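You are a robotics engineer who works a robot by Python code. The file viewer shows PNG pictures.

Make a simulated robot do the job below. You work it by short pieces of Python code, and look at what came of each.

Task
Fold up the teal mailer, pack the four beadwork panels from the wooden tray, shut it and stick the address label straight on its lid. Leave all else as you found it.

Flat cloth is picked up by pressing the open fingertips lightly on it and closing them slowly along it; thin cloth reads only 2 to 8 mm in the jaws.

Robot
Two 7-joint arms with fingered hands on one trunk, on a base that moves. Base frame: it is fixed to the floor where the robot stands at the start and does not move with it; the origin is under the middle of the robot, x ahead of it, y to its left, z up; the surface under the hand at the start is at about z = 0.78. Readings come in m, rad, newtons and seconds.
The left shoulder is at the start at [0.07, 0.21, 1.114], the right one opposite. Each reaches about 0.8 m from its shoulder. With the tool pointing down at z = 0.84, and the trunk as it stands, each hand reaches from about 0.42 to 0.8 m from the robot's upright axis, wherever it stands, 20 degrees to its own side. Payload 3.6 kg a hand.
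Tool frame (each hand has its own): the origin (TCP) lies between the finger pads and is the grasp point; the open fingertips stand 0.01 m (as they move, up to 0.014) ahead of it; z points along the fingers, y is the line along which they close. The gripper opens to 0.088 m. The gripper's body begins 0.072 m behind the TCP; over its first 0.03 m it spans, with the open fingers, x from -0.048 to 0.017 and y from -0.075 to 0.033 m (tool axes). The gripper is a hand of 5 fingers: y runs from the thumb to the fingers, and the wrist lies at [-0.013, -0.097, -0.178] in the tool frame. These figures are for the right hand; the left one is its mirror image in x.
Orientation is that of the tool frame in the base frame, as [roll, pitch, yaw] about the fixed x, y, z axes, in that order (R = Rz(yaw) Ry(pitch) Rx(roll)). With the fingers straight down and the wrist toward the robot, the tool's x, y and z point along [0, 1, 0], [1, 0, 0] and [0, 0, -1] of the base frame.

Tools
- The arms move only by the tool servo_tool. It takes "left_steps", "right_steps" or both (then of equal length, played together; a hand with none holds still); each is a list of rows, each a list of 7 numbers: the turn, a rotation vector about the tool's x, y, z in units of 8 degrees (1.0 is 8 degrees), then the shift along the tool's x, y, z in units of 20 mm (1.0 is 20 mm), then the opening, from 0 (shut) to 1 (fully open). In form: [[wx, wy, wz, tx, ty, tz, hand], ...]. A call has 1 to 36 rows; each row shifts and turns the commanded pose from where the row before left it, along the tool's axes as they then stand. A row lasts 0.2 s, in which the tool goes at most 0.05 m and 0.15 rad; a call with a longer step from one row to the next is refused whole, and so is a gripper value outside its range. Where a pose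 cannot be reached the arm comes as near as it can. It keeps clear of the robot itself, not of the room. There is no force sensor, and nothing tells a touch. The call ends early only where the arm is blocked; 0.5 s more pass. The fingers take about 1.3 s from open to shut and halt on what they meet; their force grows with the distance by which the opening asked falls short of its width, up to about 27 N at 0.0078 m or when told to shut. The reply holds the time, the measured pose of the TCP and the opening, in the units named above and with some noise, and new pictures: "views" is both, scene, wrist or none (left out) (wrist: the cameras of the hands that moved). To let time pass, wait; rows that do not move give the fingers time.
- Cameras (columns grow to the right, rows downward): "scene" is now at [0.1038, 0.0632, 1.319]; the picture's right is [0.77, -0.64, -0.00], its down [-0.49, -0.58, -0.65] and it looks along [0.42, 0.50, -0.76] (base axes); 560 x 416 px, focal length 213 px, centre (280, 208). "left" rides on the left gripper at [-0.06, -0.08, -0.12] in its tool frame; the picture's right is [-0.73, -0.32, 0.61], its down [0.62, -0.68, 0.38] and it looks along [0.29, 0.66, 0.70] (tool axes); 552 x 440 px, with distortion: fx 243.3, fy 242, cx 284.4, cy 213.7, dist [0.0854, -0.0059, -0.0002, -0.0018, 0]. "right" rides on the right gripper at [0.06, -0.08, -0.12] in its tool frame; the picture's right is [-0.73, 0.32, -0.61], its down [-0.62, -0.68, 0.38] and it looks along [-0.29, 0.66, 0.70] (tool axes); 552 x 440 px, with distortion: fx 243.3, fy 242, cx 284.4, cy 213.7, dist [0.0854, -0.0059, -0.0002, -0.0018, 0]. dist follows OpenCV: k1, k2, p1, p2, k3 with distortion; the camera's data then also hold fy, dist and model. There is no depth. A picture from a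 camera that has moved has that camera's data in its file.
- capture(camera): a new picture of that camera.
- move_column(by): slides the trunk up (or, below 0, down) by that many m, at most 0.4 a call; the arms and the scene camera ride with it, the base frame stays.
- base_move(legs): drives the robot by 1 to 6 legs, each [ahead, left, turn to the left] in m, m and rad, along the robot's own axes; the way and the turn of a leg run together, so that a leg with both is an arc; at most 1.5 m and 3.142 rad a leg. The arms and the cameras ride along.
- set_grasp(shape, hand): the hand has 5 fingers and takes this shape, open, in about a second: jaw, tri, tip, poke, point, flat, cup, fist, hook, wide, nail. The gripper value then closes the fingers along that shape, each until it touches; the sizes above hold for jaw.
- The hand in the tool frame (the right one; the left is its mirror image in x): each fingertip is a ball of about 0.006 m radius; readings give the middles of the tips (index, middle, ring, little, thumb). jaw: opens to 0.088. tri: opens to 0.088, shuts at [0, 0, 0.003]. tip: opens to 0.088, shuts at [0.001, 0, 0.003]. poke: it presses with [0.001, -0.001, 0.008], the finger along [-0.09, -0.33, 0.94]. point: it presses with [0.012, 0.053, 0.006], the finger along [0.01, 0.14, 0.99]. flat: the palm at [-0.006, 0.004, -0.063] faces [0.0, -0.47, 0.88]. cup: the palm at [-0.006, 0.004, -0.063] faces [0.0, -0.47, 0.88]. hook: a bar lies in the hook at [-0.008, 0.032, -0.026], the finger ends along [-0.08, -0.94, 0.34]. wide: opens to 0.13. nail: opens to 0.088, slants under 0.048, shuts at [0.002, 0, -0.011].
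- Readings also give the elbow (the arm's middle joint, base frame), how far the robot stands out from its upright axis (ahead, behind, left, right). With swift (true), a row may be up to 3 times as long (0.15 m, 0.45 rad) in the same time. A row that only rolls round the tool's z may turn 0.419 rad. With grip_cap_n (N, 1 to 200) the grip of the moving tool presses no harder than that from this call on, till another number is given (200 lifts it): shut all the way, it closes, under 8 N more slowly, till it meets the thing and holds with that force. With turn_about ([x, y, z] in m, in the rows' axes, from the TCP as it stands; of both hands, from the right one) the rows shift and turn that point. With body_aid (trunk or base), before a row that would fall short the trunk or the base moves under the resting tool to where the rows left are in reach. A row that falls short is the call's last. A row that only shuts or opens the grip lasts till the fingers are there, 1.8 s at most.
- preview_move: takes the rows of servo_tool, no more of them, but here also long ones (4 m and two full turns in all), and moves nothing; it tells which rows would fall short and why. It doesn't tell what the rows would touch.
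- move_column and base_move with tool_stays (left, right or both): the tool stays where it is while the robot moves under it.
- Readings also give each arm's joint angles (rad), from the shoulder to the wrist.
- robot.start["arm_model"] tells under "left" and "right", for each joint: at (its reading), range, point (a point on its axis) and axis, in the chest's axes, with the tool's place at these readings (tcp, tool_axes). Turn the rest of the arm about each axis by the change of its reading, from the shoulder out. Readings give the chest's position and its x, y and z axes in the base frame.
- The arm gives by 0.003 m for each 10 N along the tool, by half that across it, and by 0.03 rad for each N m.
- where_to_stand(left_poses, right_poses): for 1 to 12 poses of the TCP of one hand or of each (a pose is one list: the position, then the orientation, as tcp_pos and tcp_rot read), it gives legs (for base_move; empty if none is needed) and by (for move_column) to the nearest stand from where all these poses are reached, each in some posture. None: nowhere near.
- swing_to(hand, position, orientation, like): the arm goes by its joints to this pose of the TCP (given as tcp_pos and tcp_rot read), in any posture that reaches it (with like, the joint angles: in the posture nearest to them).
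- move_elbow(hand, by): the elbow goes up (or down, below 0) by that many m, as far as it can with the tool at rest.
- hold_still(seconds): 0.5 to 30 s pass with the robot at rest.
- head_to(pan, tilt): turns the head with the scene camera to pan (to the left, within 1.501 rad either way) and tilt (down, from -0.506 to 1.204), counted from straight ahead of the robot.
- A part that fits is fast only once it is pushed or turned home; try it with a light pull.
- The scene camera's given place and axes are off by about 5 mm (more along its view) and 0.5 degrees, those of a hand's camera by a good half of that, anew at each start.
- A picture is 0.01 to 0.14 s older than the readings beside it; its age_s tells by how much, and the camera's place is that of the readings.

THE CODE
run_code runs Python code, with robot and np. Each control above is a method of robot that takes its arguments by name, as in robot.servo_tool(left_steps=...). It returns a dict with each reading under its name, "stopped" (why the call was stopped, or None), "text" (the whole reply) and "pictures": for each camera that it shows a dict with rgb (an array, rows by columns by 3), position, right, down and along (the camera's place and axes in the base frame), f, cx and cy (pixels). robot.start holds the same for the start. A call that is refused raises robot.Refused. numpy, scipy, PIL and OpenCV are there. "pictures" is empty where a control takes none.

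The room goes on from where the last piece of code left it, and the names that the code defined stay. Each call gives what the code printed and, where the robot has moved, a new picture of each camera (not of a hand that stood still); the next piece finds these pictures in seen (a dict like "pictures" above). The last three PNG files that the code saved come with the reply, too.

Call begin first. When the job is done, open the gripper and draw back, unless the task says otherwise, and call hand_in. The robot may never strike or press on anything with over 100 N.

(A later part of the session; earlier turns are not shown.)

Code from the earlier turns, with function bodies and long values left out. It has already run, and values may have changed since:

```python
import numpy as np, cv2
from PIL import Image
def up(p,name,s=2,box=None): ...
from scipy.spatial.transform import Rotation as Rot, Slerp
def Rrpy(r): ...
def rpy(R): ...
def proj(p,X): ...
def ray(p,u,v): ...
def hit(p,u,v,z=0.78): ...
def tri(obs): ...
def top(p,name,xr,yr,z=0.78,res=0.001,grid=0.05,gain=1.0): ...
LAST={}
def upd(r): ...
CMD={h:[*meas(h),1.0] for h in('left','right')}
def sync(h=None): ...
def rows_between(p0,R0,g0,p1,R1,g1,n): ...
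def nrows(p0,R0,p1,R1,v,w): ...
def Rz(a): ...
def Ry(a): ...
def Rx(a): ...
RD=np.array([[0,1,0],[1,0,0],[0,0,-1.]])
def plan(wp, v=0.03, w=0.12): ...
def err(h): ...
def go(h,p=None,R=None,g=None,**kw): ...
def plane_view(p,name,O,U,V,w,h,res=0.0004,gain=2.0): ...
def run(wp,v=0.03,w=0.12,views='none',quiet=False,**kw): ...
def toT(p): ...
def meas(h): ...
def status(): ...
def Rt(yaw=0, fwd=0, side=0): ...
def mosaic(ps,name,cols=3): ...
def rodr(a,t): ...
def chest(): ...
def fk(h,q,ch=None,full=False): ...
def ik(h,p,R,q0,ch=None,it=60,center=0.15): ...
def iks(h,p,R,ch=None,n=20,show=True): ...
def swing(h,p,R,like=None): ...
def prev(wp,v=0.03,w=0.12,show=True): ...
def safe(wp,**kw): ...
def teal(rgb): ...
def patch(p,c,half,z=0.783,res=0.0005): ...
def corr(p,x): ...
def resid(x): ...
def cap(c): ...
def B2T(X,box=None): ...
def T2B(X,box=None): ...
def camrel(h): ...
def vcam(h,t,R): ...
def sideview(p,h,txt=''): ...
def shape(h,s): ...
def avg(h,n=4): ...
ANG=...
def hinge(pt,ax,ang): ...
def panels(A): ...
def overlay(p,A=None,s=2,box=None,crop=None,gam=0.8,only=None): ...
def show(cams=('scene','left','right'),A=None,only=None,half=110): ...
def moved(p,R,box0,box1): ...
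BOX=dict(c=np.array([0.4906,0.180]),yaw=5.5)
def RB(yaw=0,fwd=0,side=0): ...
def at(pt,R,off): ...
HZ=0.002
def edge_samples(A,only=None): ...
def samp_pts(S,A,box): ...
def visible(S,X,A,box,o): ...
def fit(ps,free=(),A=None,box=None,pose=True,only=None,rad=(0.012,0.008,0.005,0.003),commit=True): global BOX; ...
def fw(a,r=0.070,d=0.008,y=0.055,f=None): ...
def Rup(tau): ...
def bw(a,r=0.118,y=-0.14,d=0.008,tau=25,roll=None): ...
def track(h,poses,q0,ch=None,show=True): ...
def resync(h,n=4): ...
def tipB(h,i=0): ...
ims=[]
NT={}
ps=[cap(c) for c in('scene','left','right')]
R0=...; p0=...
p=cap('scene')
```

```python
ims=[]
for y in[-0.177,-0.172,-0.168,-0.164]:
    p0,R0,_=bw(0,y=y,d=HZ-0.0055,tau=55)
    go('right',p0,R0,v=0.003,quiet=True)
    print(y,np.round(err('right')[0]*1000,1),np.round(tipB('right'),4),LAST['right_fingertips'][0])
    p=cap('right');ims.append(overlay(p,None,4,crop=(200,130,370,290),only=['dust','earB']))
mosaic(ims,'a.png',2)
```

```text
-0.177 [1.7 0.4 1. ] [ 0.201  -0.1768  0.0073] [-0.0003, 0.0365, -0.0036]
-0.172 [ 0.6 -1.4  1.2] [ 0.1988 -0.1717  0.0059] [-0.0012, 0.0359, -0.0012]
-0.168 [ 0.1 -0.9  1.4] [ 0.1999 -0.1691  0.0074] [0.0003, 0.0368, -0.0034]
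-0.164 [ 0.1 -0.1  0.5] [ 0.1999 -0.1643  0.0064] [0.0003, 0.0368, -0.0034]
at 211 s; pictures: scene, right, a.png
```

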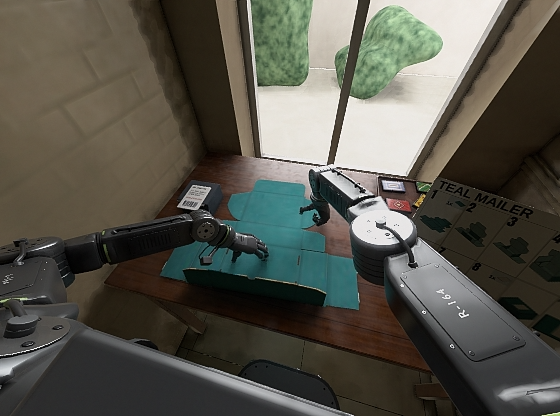

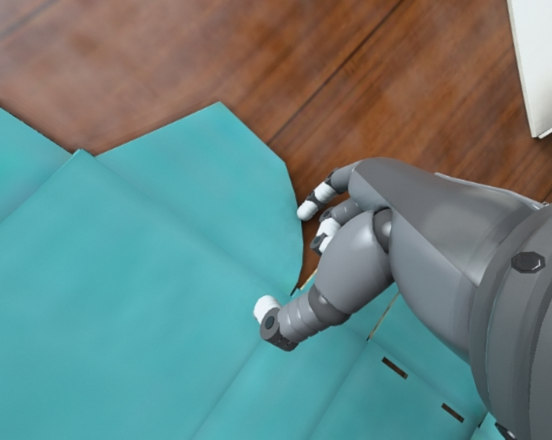

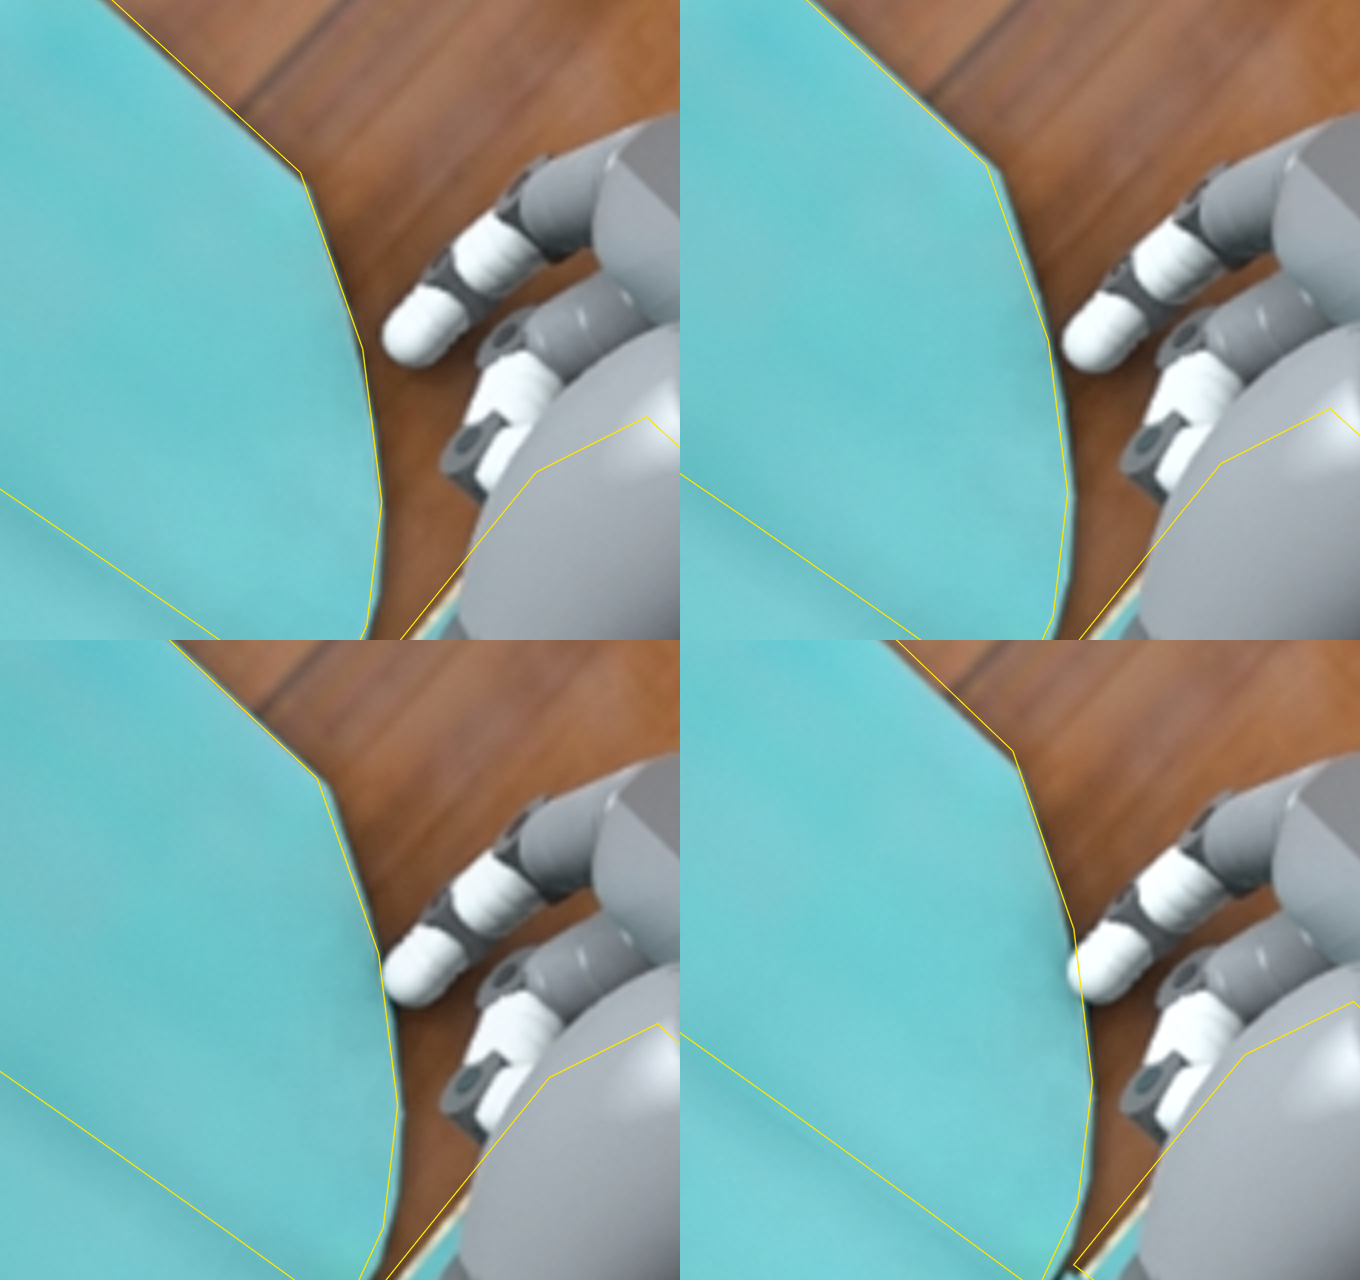

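```python
ims=[]
for y,z in[(-0.159,0.0055),(-0.155,0.0055)]:
    p0,R0,_=bw(0,y=y,d=HZ-z,tau=55)
    go('right',p0,R0,v=0.003,quiet=True)
    print(y,np.round(err('right')[0]*1000,1),np.round(tipB('right'),4),LAST['right_fingertips'][0])
    p=cap('right');ims.append(overlay(p,None,4,crop=(200,130,370,290),only=['dust','earB']))
mosaic(ims,'a.png',2)
ps=[cap(c) for c in('scene','left','right')]
fit(ps,['front','dustR'],commit=False);status()
Image.fromarray(overlay(ps[0],None,5,crop=(150,160,380,330))).save('b.png')
```

```text
STOPPED None ['right hand out of reach, approached as far as the arm can: row 1 (row 1: the arm is stretched; short by 0.004 m and 0.0 rad)']
right at [0.70417329 0.06613984 0.8049    ] err [-0.5 -5.6  0.6] [ 0.1  0.1 -0.3]
-0.159 [0. 0. 0.] [ 0.1982 -0.164   0.0059] [-0.0002, 0.0366, -0.0025]
-0.155 [-2.6 -5.9  1.6] [ 0.1963 -0.1614  0.007 ] [-0.0002, 0.0376, -0.0033]
fit [0.4961 0.1854] 4.69 {'front': np.float64(99.0), 'dustR': np.float64(-0.2)} n [256, 87, 27] med 0.58
left [0.5074 0.2216 0.793 ] z [ 0.01 -0.01 -1.  ] y [ 0.33 -0.95  0.01] w 0.0874 jaw q [0.611, 1.077, -1.136, 1.895, 1.417, -0.731, -0.661] elbow [0.274 0.498 1.066]
right [0.7018 0.0698 0.8059] z [-0.04  0.57 -0.82] y [ 0.06 -0.82 -0.57] w 0.0613 nail q [1.269, -0.272, -1.876, 0.251, 1.679, -1.25, 2.051] elbow [ 0.437 -0.071  1.101]
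base [0.099 0.032 0.   ] 0.1 chest z 1.1948 out [0.683, 0.267, 0.542, 0.276]
at 214 s; pictures: scene, right, a.png, b.png
```

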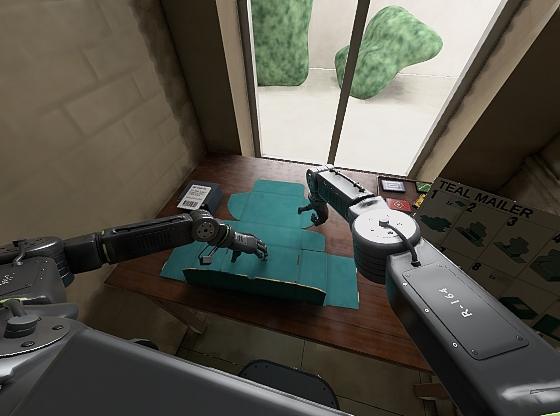

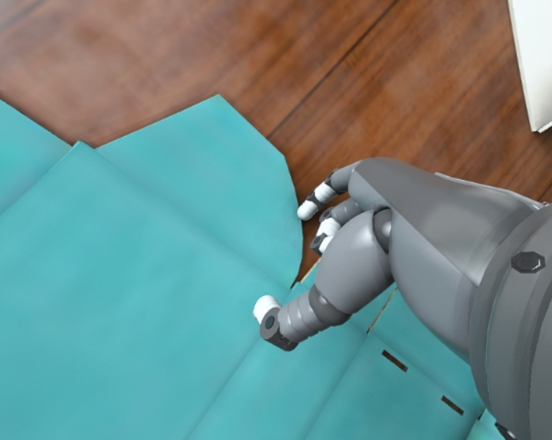

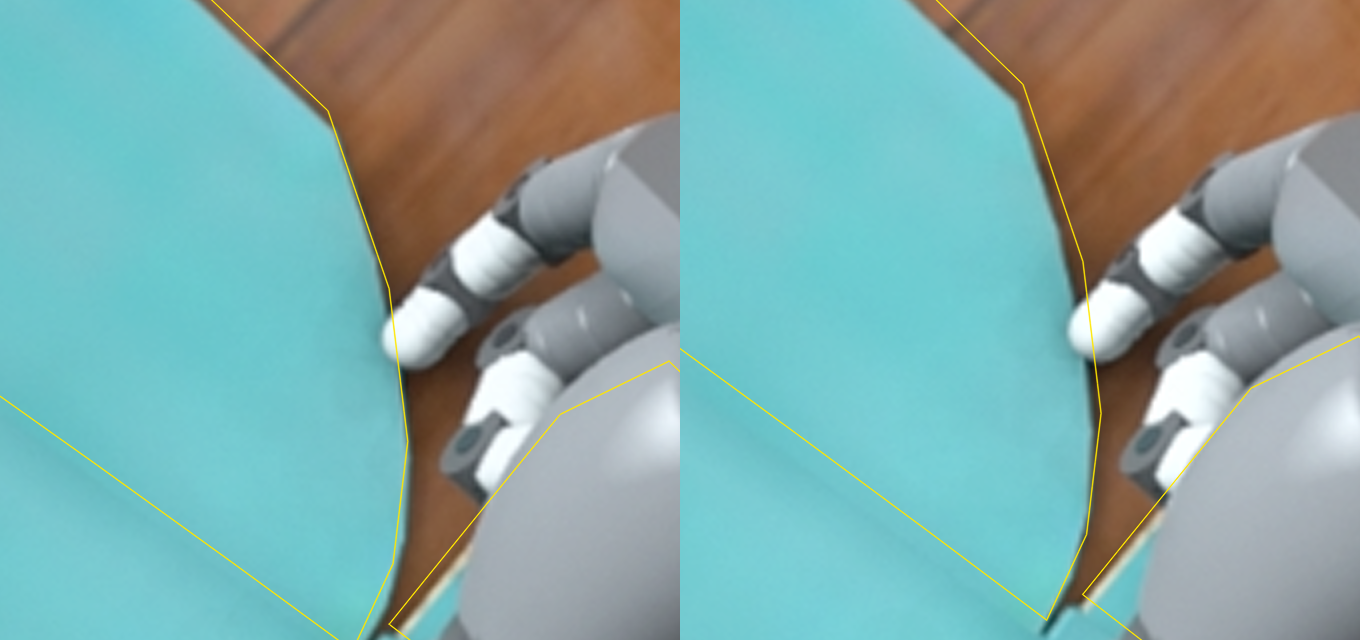

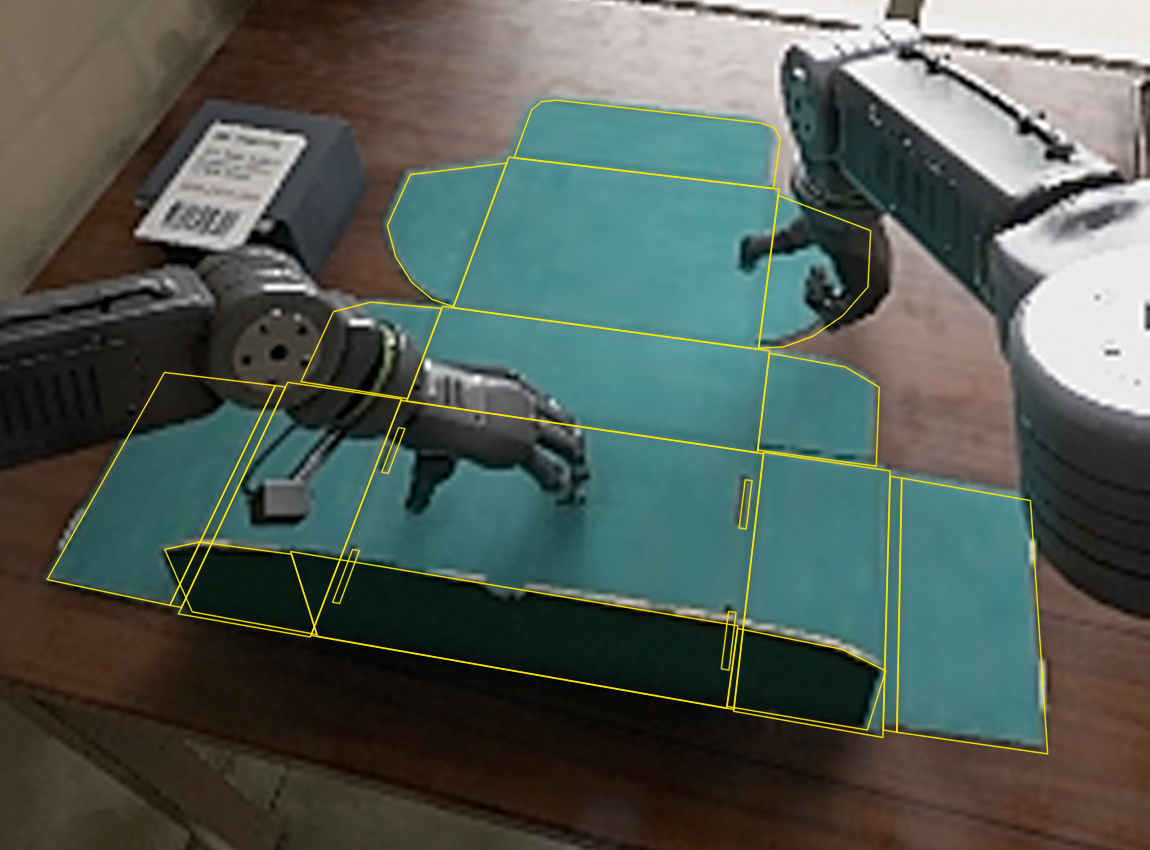

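```python
ims=[]
for y,z,tau in[(-0.156,0.009,50),(-0.155,0.014,45),(-0.153,0.021,38)]:
    p0,R0,_=bw(0,y=y,d=HZ-z,tau=tau)
    go('right',p0,R0,v=0.003,w=0.04,quiet=True)
    print(y,np.round(err('right')[0]*1000,1),np.round(tipB('right'),4),LAST['right_fingertips'][0])
    p=cap('right');ims.append(overlay(p,None,4,crop=(200,130,370,290),only=['dust','earB']))
p=cap('scene');ims.append(overlay(p,None,6,crop=(260,160,370,260),only=['dust','earB']))
mosaic(ims,'a.png',2)
```

```text
-0.156 [-1.9 -2.  -0.1] [ 0.1971 -0.1576  0.0093] [-0.0005, 0.0364, -0.003]
-0.155 [-1.3 -2.7  1.2] [ 0.1979 -0.1573  0.0155] [-0.0005, 0.0364, -0.003]
-0.153 [-1.9 -2.7  0. ] [ 0.1973 -0.1553  0.0214] [-0.0005, 0.0364, -0.003]
at 218 s; pictures: scene, right, a.png
```

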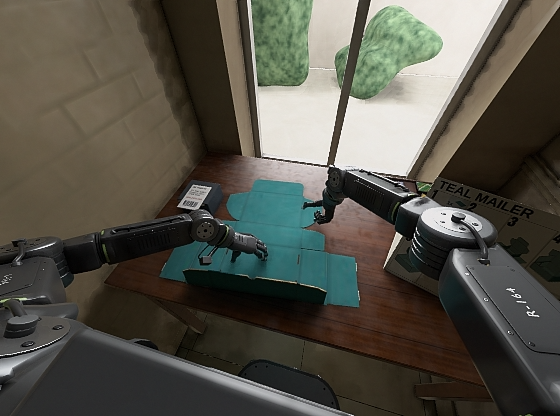

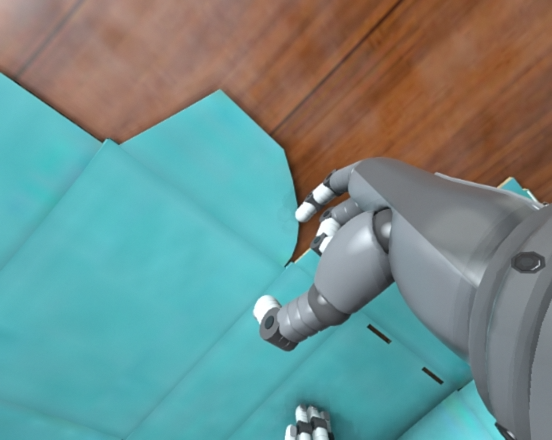

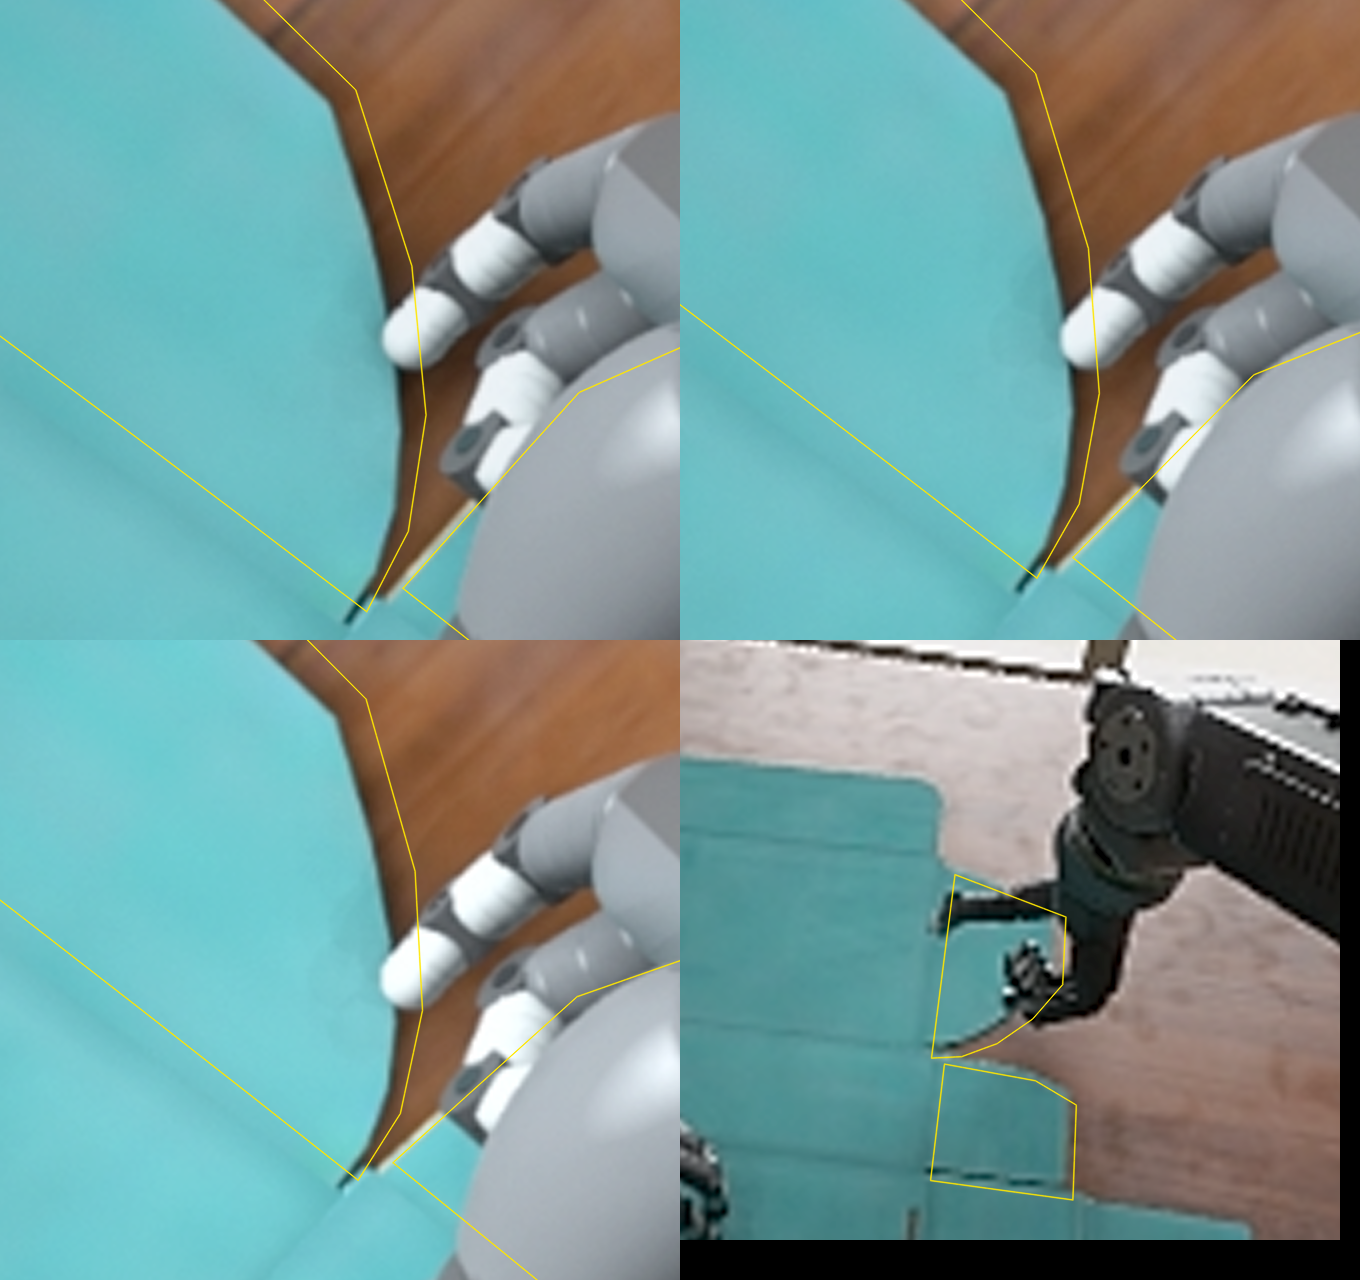

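```python
ps=[cap(c) for c in('scene','left','right')]
a,b=fit(ps,['front','dustR','back'],commit=False)
Image.fromarray(overlay(ps[0],a,5,box=b,crop=(150,160,380,330))).save('a.png')
Image.fromarray(overlay(ps[1],a,5,box=b,crop=(100,60,300,230),only=[])).save('b.png')
Image.fromarray(overlay(ps[2],a,2,box=b)).save('c.png')
```

```text
fit [0.4963 0.1847] 5.37 {'front': np.float64(99.7), 'dustR': np.float64(-7.6), 'back': np.float64(0.7)} n [274, 81, 47] med 0.6
at 218 s; pictures: a.png, b.png, c.png
```

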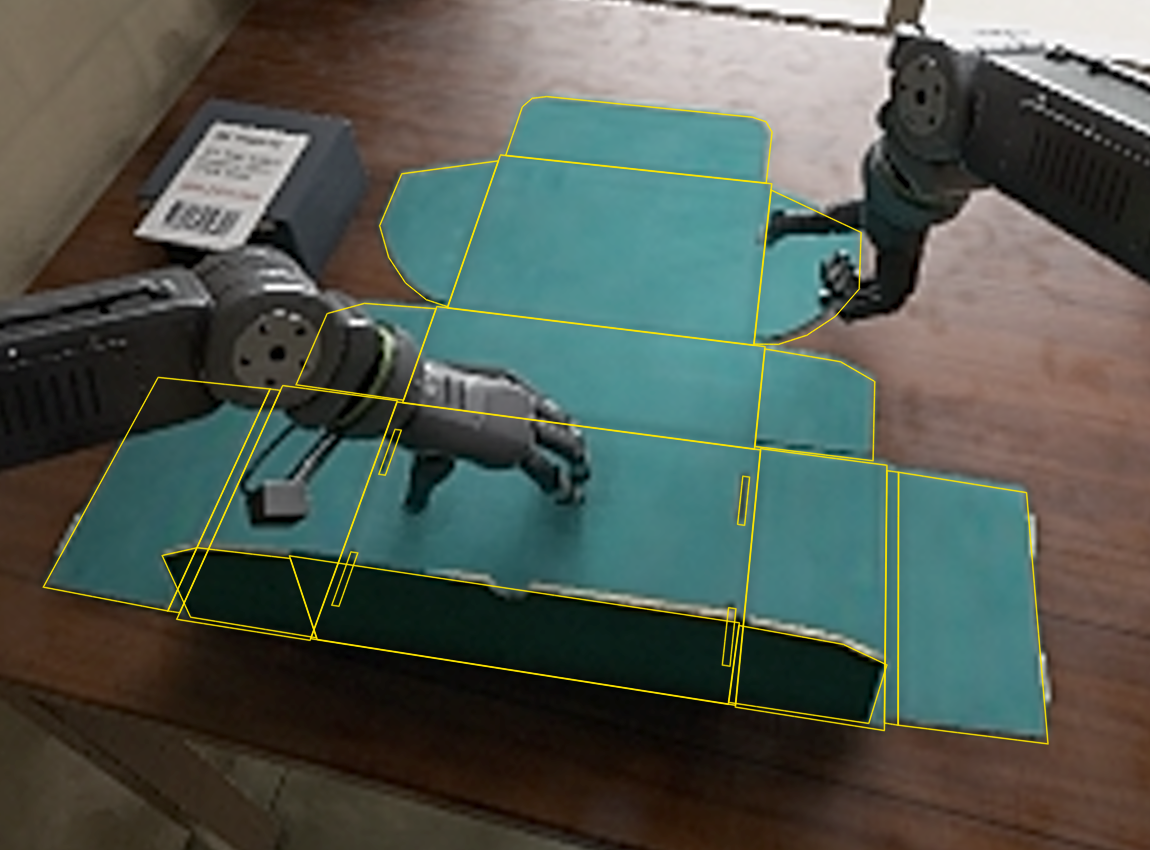

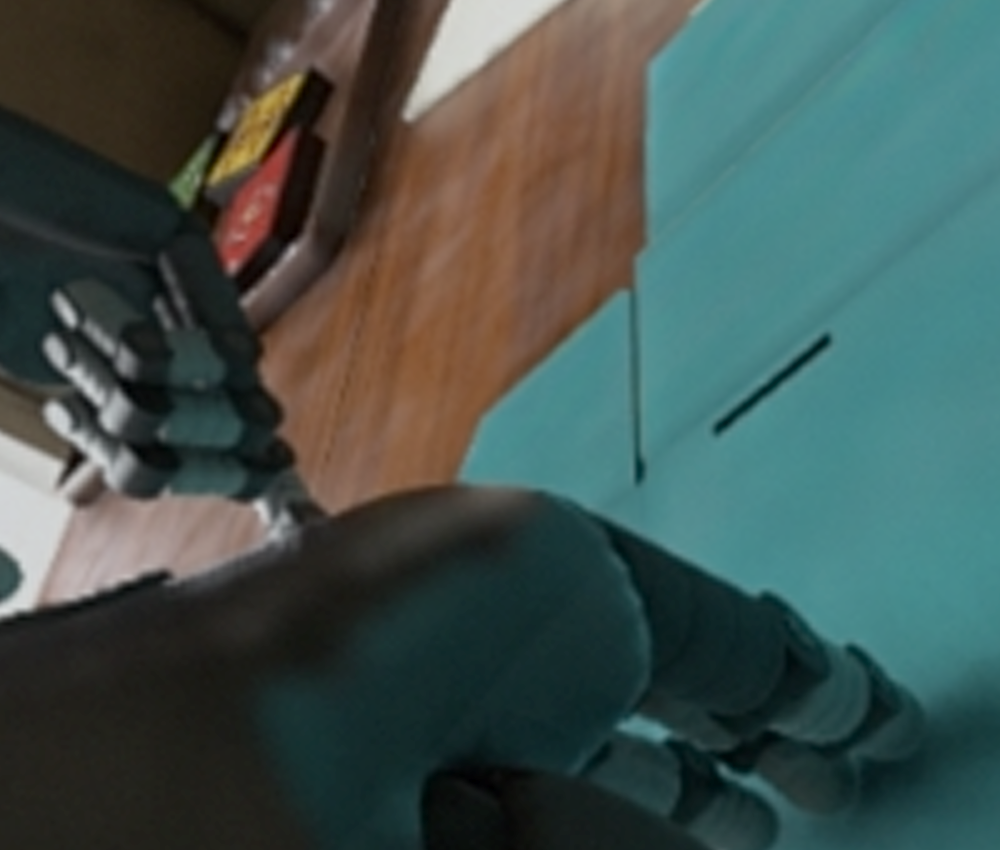

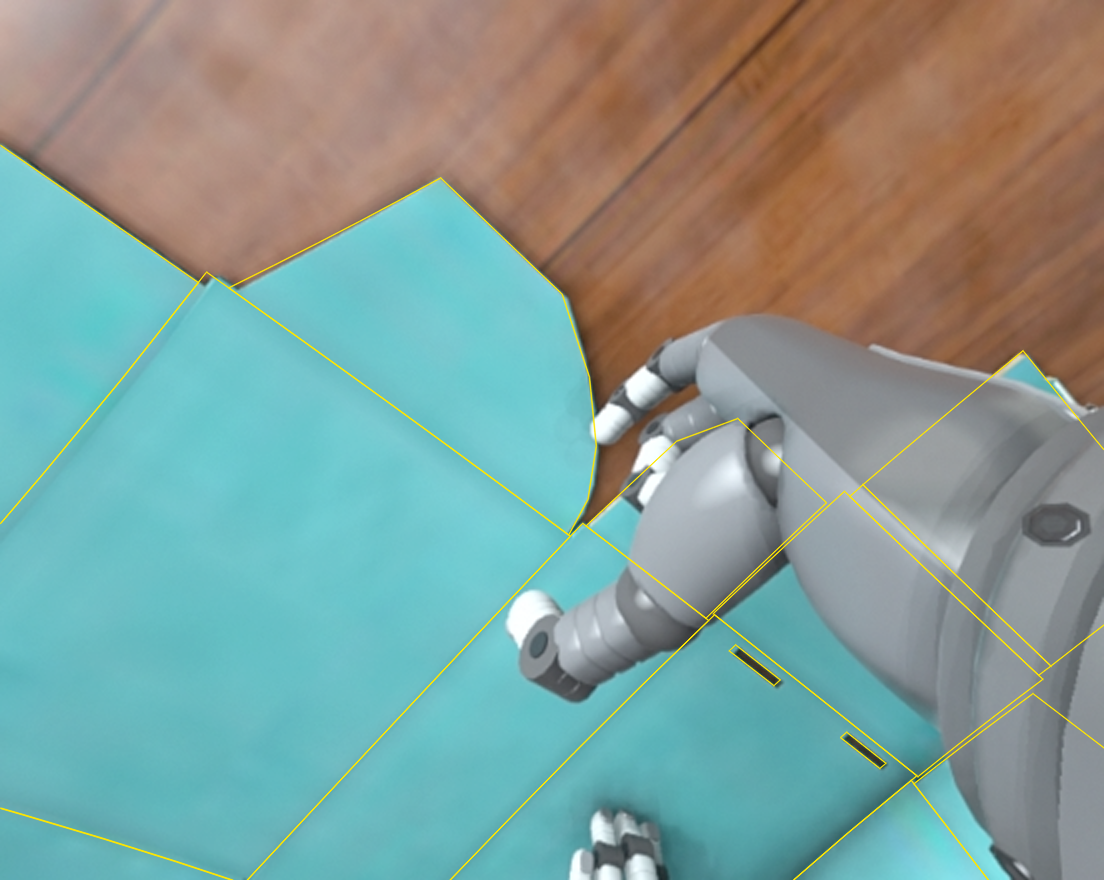

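```python
BOX=b
safe([{'right':(CMD['right'][0]+[0,-0.02,0.02],None,None),'v':0.01},{'right':(B2T([0.19,-0.22,0.09]),Rz(BOX['yaw'])@Rup(25),None)}])
shape('right','jaw')
safe([{'left':(CMD['left'][0]+[0,0,0.03],None,None),'v':0.01},{'left':(B2T([0.0,0.06,0.14]),None,None)}])
pf=B2T([-0.072,-0.02,0.062])
for yy in(-0.05,-0.02,0.02):
    pf=B2T([-0.072,yy,0.062])
    print(yy,prev([{'left':(pf+[0.01,0,0.07],RB(0,-9),None)},{'left':(pf,None,None)},{'left':(pf+[-0.03,-0.03,0.05],RB(0,5,15),None)}]))
status()
```

```text
right at [ 0.7042 -0.0202  0.8701] err mm [-1.8 -3.6  0.1] deg [ 0.3 -0.1 -0.1] w 0.0613
left at [0.4907 0.2431 0.921 ] err mm [ 0.  -1.3  1. ] deg [-0.1  0.   0.4] w 0.0876
-0.05 True
left hand would fall short: row 9, 10, 11, 12, 17, 18 (row 9: joint 4, 6 at its end (1 is at the shoulder); short by 0.009 m and 0.105 rad; the last pose is in reach with the trunk moved by 0.1 m; with body_aid the robot looks for a place from which the rows are in reach)
-0.02 False
left hand would fall short: row 9, 10, 11, 12, 16, 17, 18 (row 9: joint 4 at its end (1 is at the shoulder); short by 0.006 m and 0.087 rad; the last pose is in reach with the trunk moved by 0.05 m; with body_aid the robot looks for a place from which the rows are in reach)
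0.02 False
left [0.4907 0.2431 0.921 ] z [-0.01  0.02 -1.  ] y [ 0.33 -0.95 -0.02] w 0.0876 jaw q [0.754, 1.299, -0.988, 2.173, 1.583, -0.942, -0.522] elbow [0.249 0.53  1.129]
right [ 0.7046 -0.0201  0.8696] z [-0.08  0.9  -0.42] y [ 0.04 -0.42 -0.91] w 0.0822 jaw q [1.272, 0.391, -1.553, 0.944, 1.883, -1.134, 1.881] elbow [ 0.446 -0.27   1.108]
base [0.099 0.032 0.   ] 0.1 chest z 1.1937 out [0.694, 0.267, 0.572, 0.364]
at 223 s; pictures: scene, right, left
```

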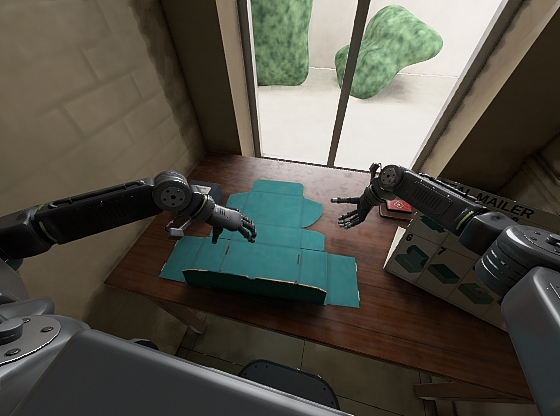

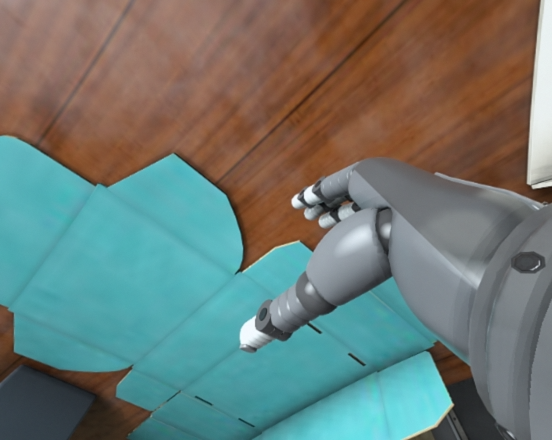

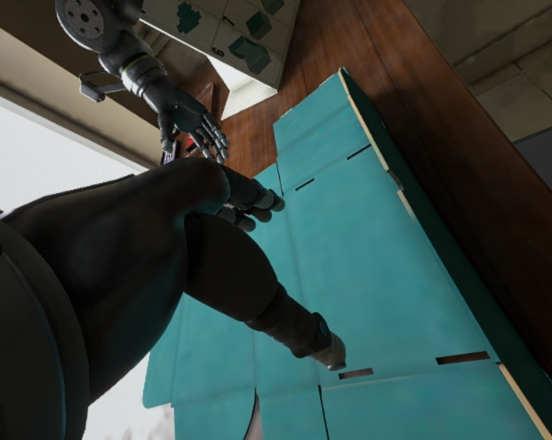

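```python
resync('right',1)
ps=[cap(c) for c in('scene','left','right')]
fit(ps,['front'])
def frontpt(r,y,a=None):
    t=np.radians(ANG['front'] if a is None else a);return B2T([-0.082-r*np.cos(t),y,HZ+r*np.sin(t)])
Rp=Rz(BOX['yaw'])@Ry(ANG['front']-90)@Rx(-15)@RD
pf=frontpt(0.062,-0.07)
r=safe([{'left':(frontpt(0.14,-0.06),Rp,0.5)},{'left':(pf,None,None),'v':0.015}])
if r: 
    run([{'left':(None,None,0.0)}],grip_cap_n=20);status();print(LAST['left_fingertips'])
show(('scene','left'))
```

```text
resync right [-0.5 -3.  -0.5] sd [0. 0. 0.] [ 0.3  -0.09  0.04]
fit [0.4955 0.1859] 5.57 {'front': np.float64(100.1)} n [266, 152, 142] med 0.57
left hand would fall short: row 11, 12 (row 11: joint 4, 6 at its end (1 is at the shoulder); short by 0.011 m and 0.122 rad; another posture of the arm reaches the last pose; with body_aid the robot looks for a place from which the rows are in reach)
NOT RUN
at 230 s; pictures: scene, a.png, b.png
```

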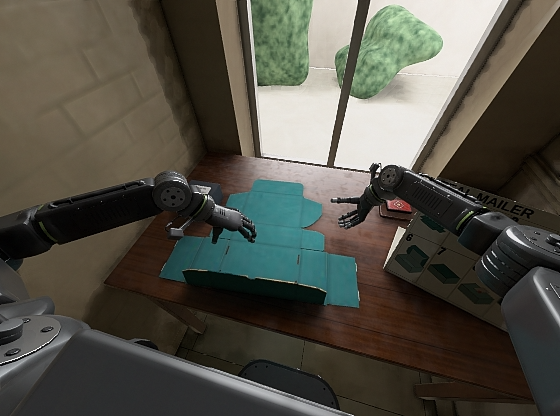

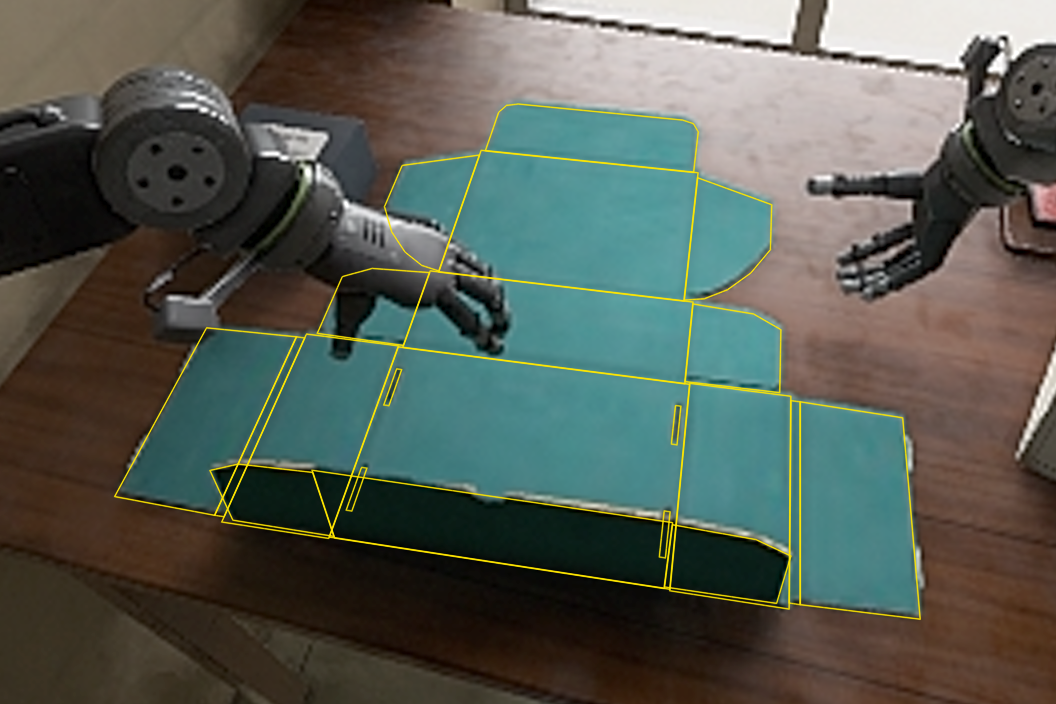

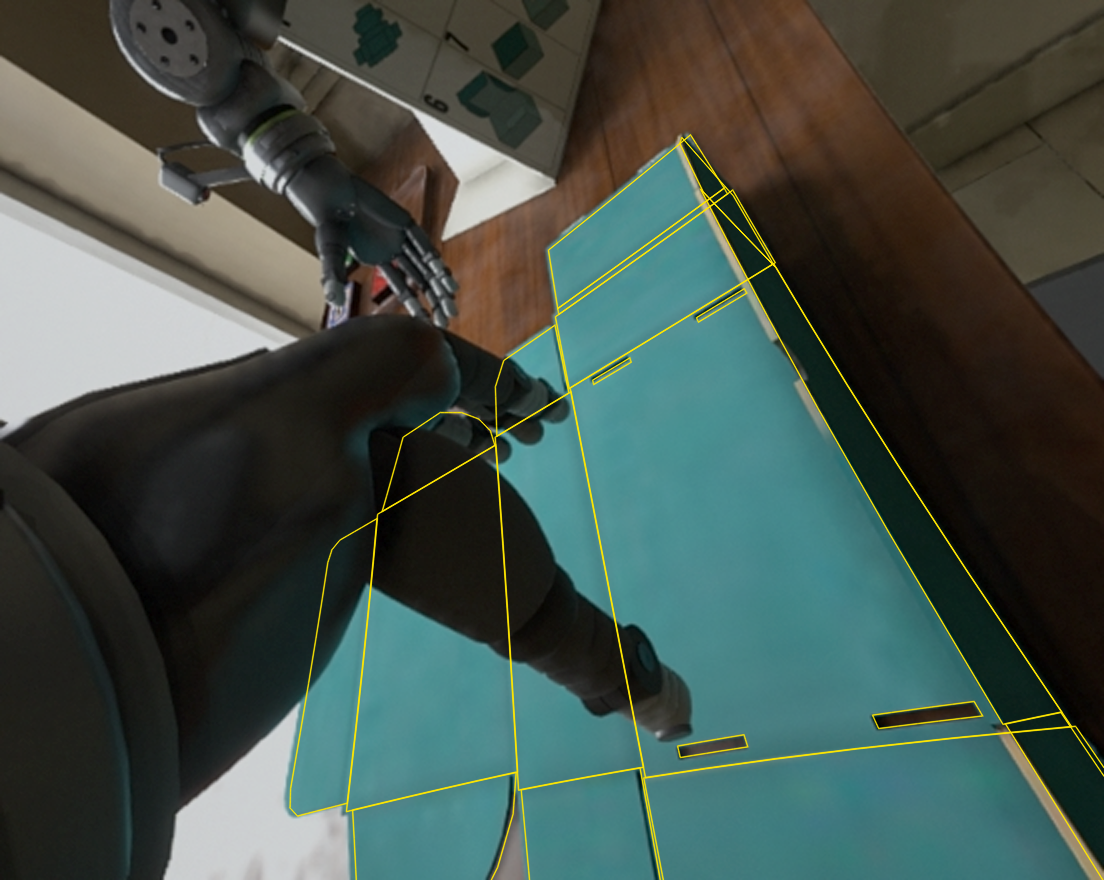

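```python
def margin(h,poses,du=0,dv=0,dz=0,q0=None):
    cp,cR=chest();ch=(cp+np.array([du,dv,dz]),cR);q=np.array(LAST[h+'_joint angles']) if q0 is None else q0
    p0,R0=fk(h,q,ch);out=[]
    for P in poses:
        p1,R1=np.array(P[0]),P[1];n=max(1,int(max(np.linalg.norm(p1-p0)/0.05,Rot.from_matrix(R0.T@R1).magnitude()/0.3)));sl=Slerp([0,1],Rot.from_matrix([R0,R1]))
        for t in (np.arange(n)+1)/n: q,e,mg,el=ik(h,p0+(p1-p0)*t,sl(t).as_matrix(),q,ch,it=14)
        q,e,mg,el=ik(h,p1,R1,q,ch,it=25)
        out.append(round(float(mg if e<0.002 else -e),2));p0,R0=p1,R1
    return out,np.round(q,2)
for dz in(0,0.05,0.1):
  for side in(-15,0,15):
    for y in(-0.07,-0.1):
        Rp=Rz(BOX['yaw'])@Ry(ANG['front']-90)@Rx(side)@RD
        print(dz,side,y,margin('left',[(frontpt(0.12,y),Rp),(frontpt(0.062,y),Rp),(frontpt(0.062,y)+[0,-0.02,0.06],Ry(-20)@Rx(-10)@Rp)],dz=dz))
  print(margin('right',[bw(0,r=0.135,y=-0.21,d=-0.01,tau=20),bw(0,r=0.135,y=-0.14,d=-0.01,tau=20)],dz=dz))
```

```text
0 -15 -0.07 ([0.01, 0.09, -0.04], array([ 0.88,  0.91, -1.72,  2.51, -0.14, -1.38,  1.98]))
0 -15 -0.1 ([0.03, 0.09, -0.01], array([ 0.96,  0.76, -1.78,  2.51, -0.1 , -1.41,  2.05]))
0 0 -0.07 ([0.08, 0.12, -0.02], array([ 1.95,  0.01, -2.57,  2.51,  0.39, -1.41,  3.  ]))
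0 0 -0.1 ([0.15, 0.15, -0.02], array([ 1.96, -0.08, -2.5 ,  2.51,  0.5 , -1.41,  3.  ]))
0 15 -0.07 ([0.19, 0.12, 0.0], array([ 2.05, -0.19, -2.47,  2.49,  0.8 , -1.41,  2.9 ]))
0 15 -0.1 ([0.2, 0.17, 0.01], array([ 2.04, -0.23, -2.4 ,  2.41,  0.88, -1.4 ,  2.85]))
([-0.01, -0.01], array([ 1.16, -0.04, -1.39,  0.36,  1.85, -1.14,  1.66]))
0.05 -15 -0.07 ([0.0, 0.12, 0.06], array([ 0.48,  0.9 , -1.45,  2.46, -0.28, -1.22,  1.83]))
0.05 -15 -0.1 ([-0.01, 0.09, 0.09], array([ 0.62,  0.78, -1.58,  2.41, -0.26, -1.32,  1.9 ]))
0.05 0 -0.07 ([0.04, 0.07, -0.08], array([ 1.53,  0.36, -2.43,  2.47,  0.14, -1.41,  2.57]))
0.05 0 -0.1 ([0.08, 0.1, -0.04], array([ 1.78, -0.1 , -2.57,  2.4 ,  0.39, -1.41,  3.  ]))
0.05 15 -0.07 ([0.14, 0.09, -0.02], array([ 1.89, -0.27, -2.57,  2.38,  0.71, -1.41,  2.98]))
0.05 15 -0.1 ([0.16, 0.13, 0.0], array([ 1.88, -0.31, -2.52,  2.3 ,  0.79, -1.41,  2.92]))
([-0.03, -0.03], array([ 1.1 , -0.2 , -1.37,  0.03,  1.9 , -1.12,  1.44]))
0.1 -15 -0.07 ([0.06, 0.21, 0.21], array([ 0.15,  0.83, -1.19,  2.3 , -0.37, -1.03,  1.71]))
0.1 -15 -0.1 ([0.0, 0.15, 0.25], array([ 0.21,  0.72, -1.25,  2.26, -0.38, -1.11,  1.7 ]))
0.1 0 -0.07 ([-0.02, 0.04, -0.03], array([ 0.58,  0.72, -1.63,  2.31, -0.28, -1.41,  1.77]))
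0.1 0 -0.1 ([-0.0, 0.06, -0.07], array([ 0.87,  0.57, -1.9 ,  2.27, -0.16, -1.41,  2.  ]))
0.1 15 -0.07 ([0.08, 0.09, -0.07], array([ 1.7 , -0.25, -2.57,  2.25,  0.61, -1.41,  2.95]))
0.1 15 -0.1 ([0.11, 0.1, -0.03], array([ 1.7 , -0.32, -2.57,  2.18,  0.7 , -1.41,  2.92]))
([-0.05, -0.06], array([ 1.01, -0.19, -1.36,  0.05,  1.91, -1.06,  1.4 ]))
at 230 s; pictures: none, as the robot has not moved
```

```python
def margin(h,poses,du=0,dv=0,dz=0,dyaw=0,q0=None):
    cp,cR=chest();ch=(cp+np.array([du,dv,dz]),Rz(dyaw)@cR);q=np.array(LAST[h+'_joint angles']) if q0 is None else q0
    p0,R0=fk(h,q,ch);out=[]
    for P in poses:
        p1,R1=np.array(P[0]),P[1];n=max(1,int(max(np.linalg.norm(p1-p0)/0.05,Rot.from_matrix(R0.T@R1).magnitude()/0.3)));sl=Slerp([0,1],Rot.from_matrix([R0,R1]))
        for t in (np.arange(n)+1)/n: q,e,mg,el=ik(h,p0+(p1-p0)*t,sl(t).as_matrix(),q,ch,it=14)
        q,e,mg,el=ik(h,p1,R1,q,ch,it=25)
        out.append(round(float(mg if e<0.002 else -e),2));p0,R0=p1,R1
    return out,np.round(q,2)
IDX=np.array([0.0047,0.0483,0.002])
for du,dv,dyaw in[(0,0,15),(-0.02,0,25),(0,0.0,25),(0,-0.03,25)]:
  for side in(-25,-10,5):
        y=-0.08;Rp=Rz(BOX['yaw'])@Ry(ANG['front']-90)@Rx(side)@RD
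        print(du,dv,dyaw,side,margin('left',[(frontpt(0.12,y),Rp),(frontpt(0.062,y),Rp),(frontpt(0.062,y)+[0,-0.02,0.06],Ry(-20)@Rx(-10)@Rp)],du,dv,0,dyaw))
  print(margin('right',[bw(0,r=0.135,y=-0.21,d=-0.01,tau=20),bw(0,r=0.135,y=-0.14,d=-0.01,tau=20),bw(50,r=0.125,y=-0.12,tau=10),bw(100,r=0.125,y=-0.12,tau=0)],du,dv,0,dyaw))
```

```text
0 0 15 -25 ([0.12, 0.25, 0.11], array([ 0.74,  0.72, -1.52,  2.41, -0.03, -1.04,  1.79]))
0 0 15 -10 ([0.14, 0.19, 0.02], array([ 1.32,  0.46, -2.01,  2.42,  0.11, -1.39,  2.13]))
0 0 15 5 ([0.2, 0.2, 0.0], array([ 1.85, -0.04, -2.31,  2.37,  0.52, -1.41,  2.59]))
([0.4, 0.45, 0.47, 0.66], array([-0.14,  0.61, -0.48,  1.85, -0.23,  0.33,  2.12]))
-0.02 0 25 -25 ([0.22, 0.34, 0.28], array([ 0.87,  0.52, -1.57,  2.24,  0.13, -0.94,  1.7 ]))
-0.02 0 25 -10 ([0.19, 0.27, 0.19], array([ 1.31,  0.32, -1.92,  2.25,  0.21, -1.23,  1.99]))
-0.02 0 25 5 ([0.21, 0.23, 0.08], array([ 1.71, -0.03, -2.16,  2.21,  0.5 , -1.33,  2.27]))
([0.44, 0.48, 0.36, 0.63], array([-0.35,  0.58, -0.19,  1.89, -0.3 ,  0.38,  2.19]))
0 0.0 25 -25 ([0.18, 0.31, 0.21], array([ 0.85,  0.55, -1.59,  2.3 ,  0.08, -0.98,  1.72]))
0 0.0 25 -10 ([0.18, 0.25, 0.13], array([ 1.32,  0.32, -1.96,  2.31,  0.18, -1.28,  2.04]))
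0 0.0 25 5 ([0.21, 0.21, 0.04], array([ 1.74, -0.07, -2.19,  2.27,  0.49, -1.37,  2.35]))
([0.49, 0.52, 0.29, 0.58], array([-0.42,  0.53, -0.16,  1.93, -0.4 ,  0.39,  2.23]))
0 -0.03 25 -25 ([0.21, 0.34, 0.2], array([ 0.8 ,  0.66, -1.52,  2.32,  0.14, -0.9 ,  1.63]))
0 -0.03 25 -10 ([0.17, 0.25, 0.17], array([ 1.26,  0.46, -1.9 ,  2.35,  0.16, -1.22,  1.92]))
0 -0.03 25 5 ([0.2, 0.23, 0.05], array([ 1.71,  0.06, -2.2 ,  2.32,  0.42, -1.36,  2.28]))
([0.5, 0.53, 0.28, 0.59], array([-0.36,  0.48, -0.22,  1.93, -0.48,  0.33,  2.26]))
at 230 s; pictures: none, as the robot has not moved
```

```python
r=upd(robot.base_move(legs=[[0,0.0,np.radians(22)]]));sync()
upd(robot.head_to(pan=-0.15,tilt=0.85));sync();status()
safe([{'right':(B2T([0.19,-0.22,0.09]),Rz(BOX['yaw'])@Rup(20),None)}])
ps=[cap(c) for c in('scene','left','right')]
fit(ps,['front'])
Rp=Rz(BOX['yaw'])@Ry(ANG['front']-90)@Rx(-22)@RD
pf=frontpt(0.064,-0.08)
r=safe([{'left':(frontpt(0.135,-0.05),Rp,0.5)},{'left':(pf,None,None),'v':0.015}])
if r: 
    run([{'left':(None,None,0.0)}],grip_cap_n=20);status();print(LAST['left_fingertips'])
show(('scene','left'))
```

```text
left [0.3828 0.3762 0.9212] z [-0.01  0.01 -1.  ] y [ 0.66 -0.75 -0.02] w 0.0876 jaw q [0.754, 1.297, -0.99, 2.171, 1.583, -0.942, -0.522] elbow [0.054 0.552 1.13 ]
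right [0.6801 0.2121 0.8709] z [-0.42  0.81 -0.42] y [ 0.19 -0.37 -0.91] w 0.0822 jaw q [1.272, 0.391, -1.553, 0.946, 1.881, -1.133, 1.881] elbow [ 0.535 -0.116  1.108]
base [0.094 0.03  0.   ] 22.1 chest z 1.195 out [0.694, 0.267, 0.571, 0.364]
right at [ 0.706  -0.0156  0.8691] err mm [-0.  -1.  -0.9] deg [ 0.  -0.1 -0.2] w 0.0822
fit [0.497  0.1848] 5.61 {'front': np.float64(99.3)} n [284, 132, 167] med 0.55
left at [0.4331 0.0984 0.8464] err mm [-0.3  0.2  1.2] deg [-0.   0.2 -0.4] w 0.0439
left at [0.4332 0.0984 0.8464] err mm [-0.2  0.2  1.2] deg [-0.   0.3 -0.4] w 0.0
left [0.4332 0.0984 0.8464] z [-0.12 -0.39 -0.91] y [ 0.98  0.09 -0.17] w 0.0 jaw q [0.958, 0.476, -1.62, 2.168, 0.473, -1.222, 1.637] elbow [0.257 0.446 1.028]
right [ 0.706  -0.0161  0.8693] z [-0.09  0.94 -0.34] y [ 0.03 -0.34 -0.94] w 0.0822 jaw q [1.119, 1.063, -1.468, 1.407, 1.96, -0.951, 1.953] elbow [ 0.479 -0.314  1.122]
base [0.094 0.03  0.   ] 22.1 chest z 1.194 out [0.598, 0.267, 0.382, 0.529]
[[-0.0068, 0.0031, 0.0029], [0.0089, 0.0046, 0.0022], [0.023, 0.0032, 0.0], [0.0354, 0.002, -0.0106], [-0.0005, -0.0074, 0.002]]
at 250 s; pictures: scene, right, left, a.png, b.png
```

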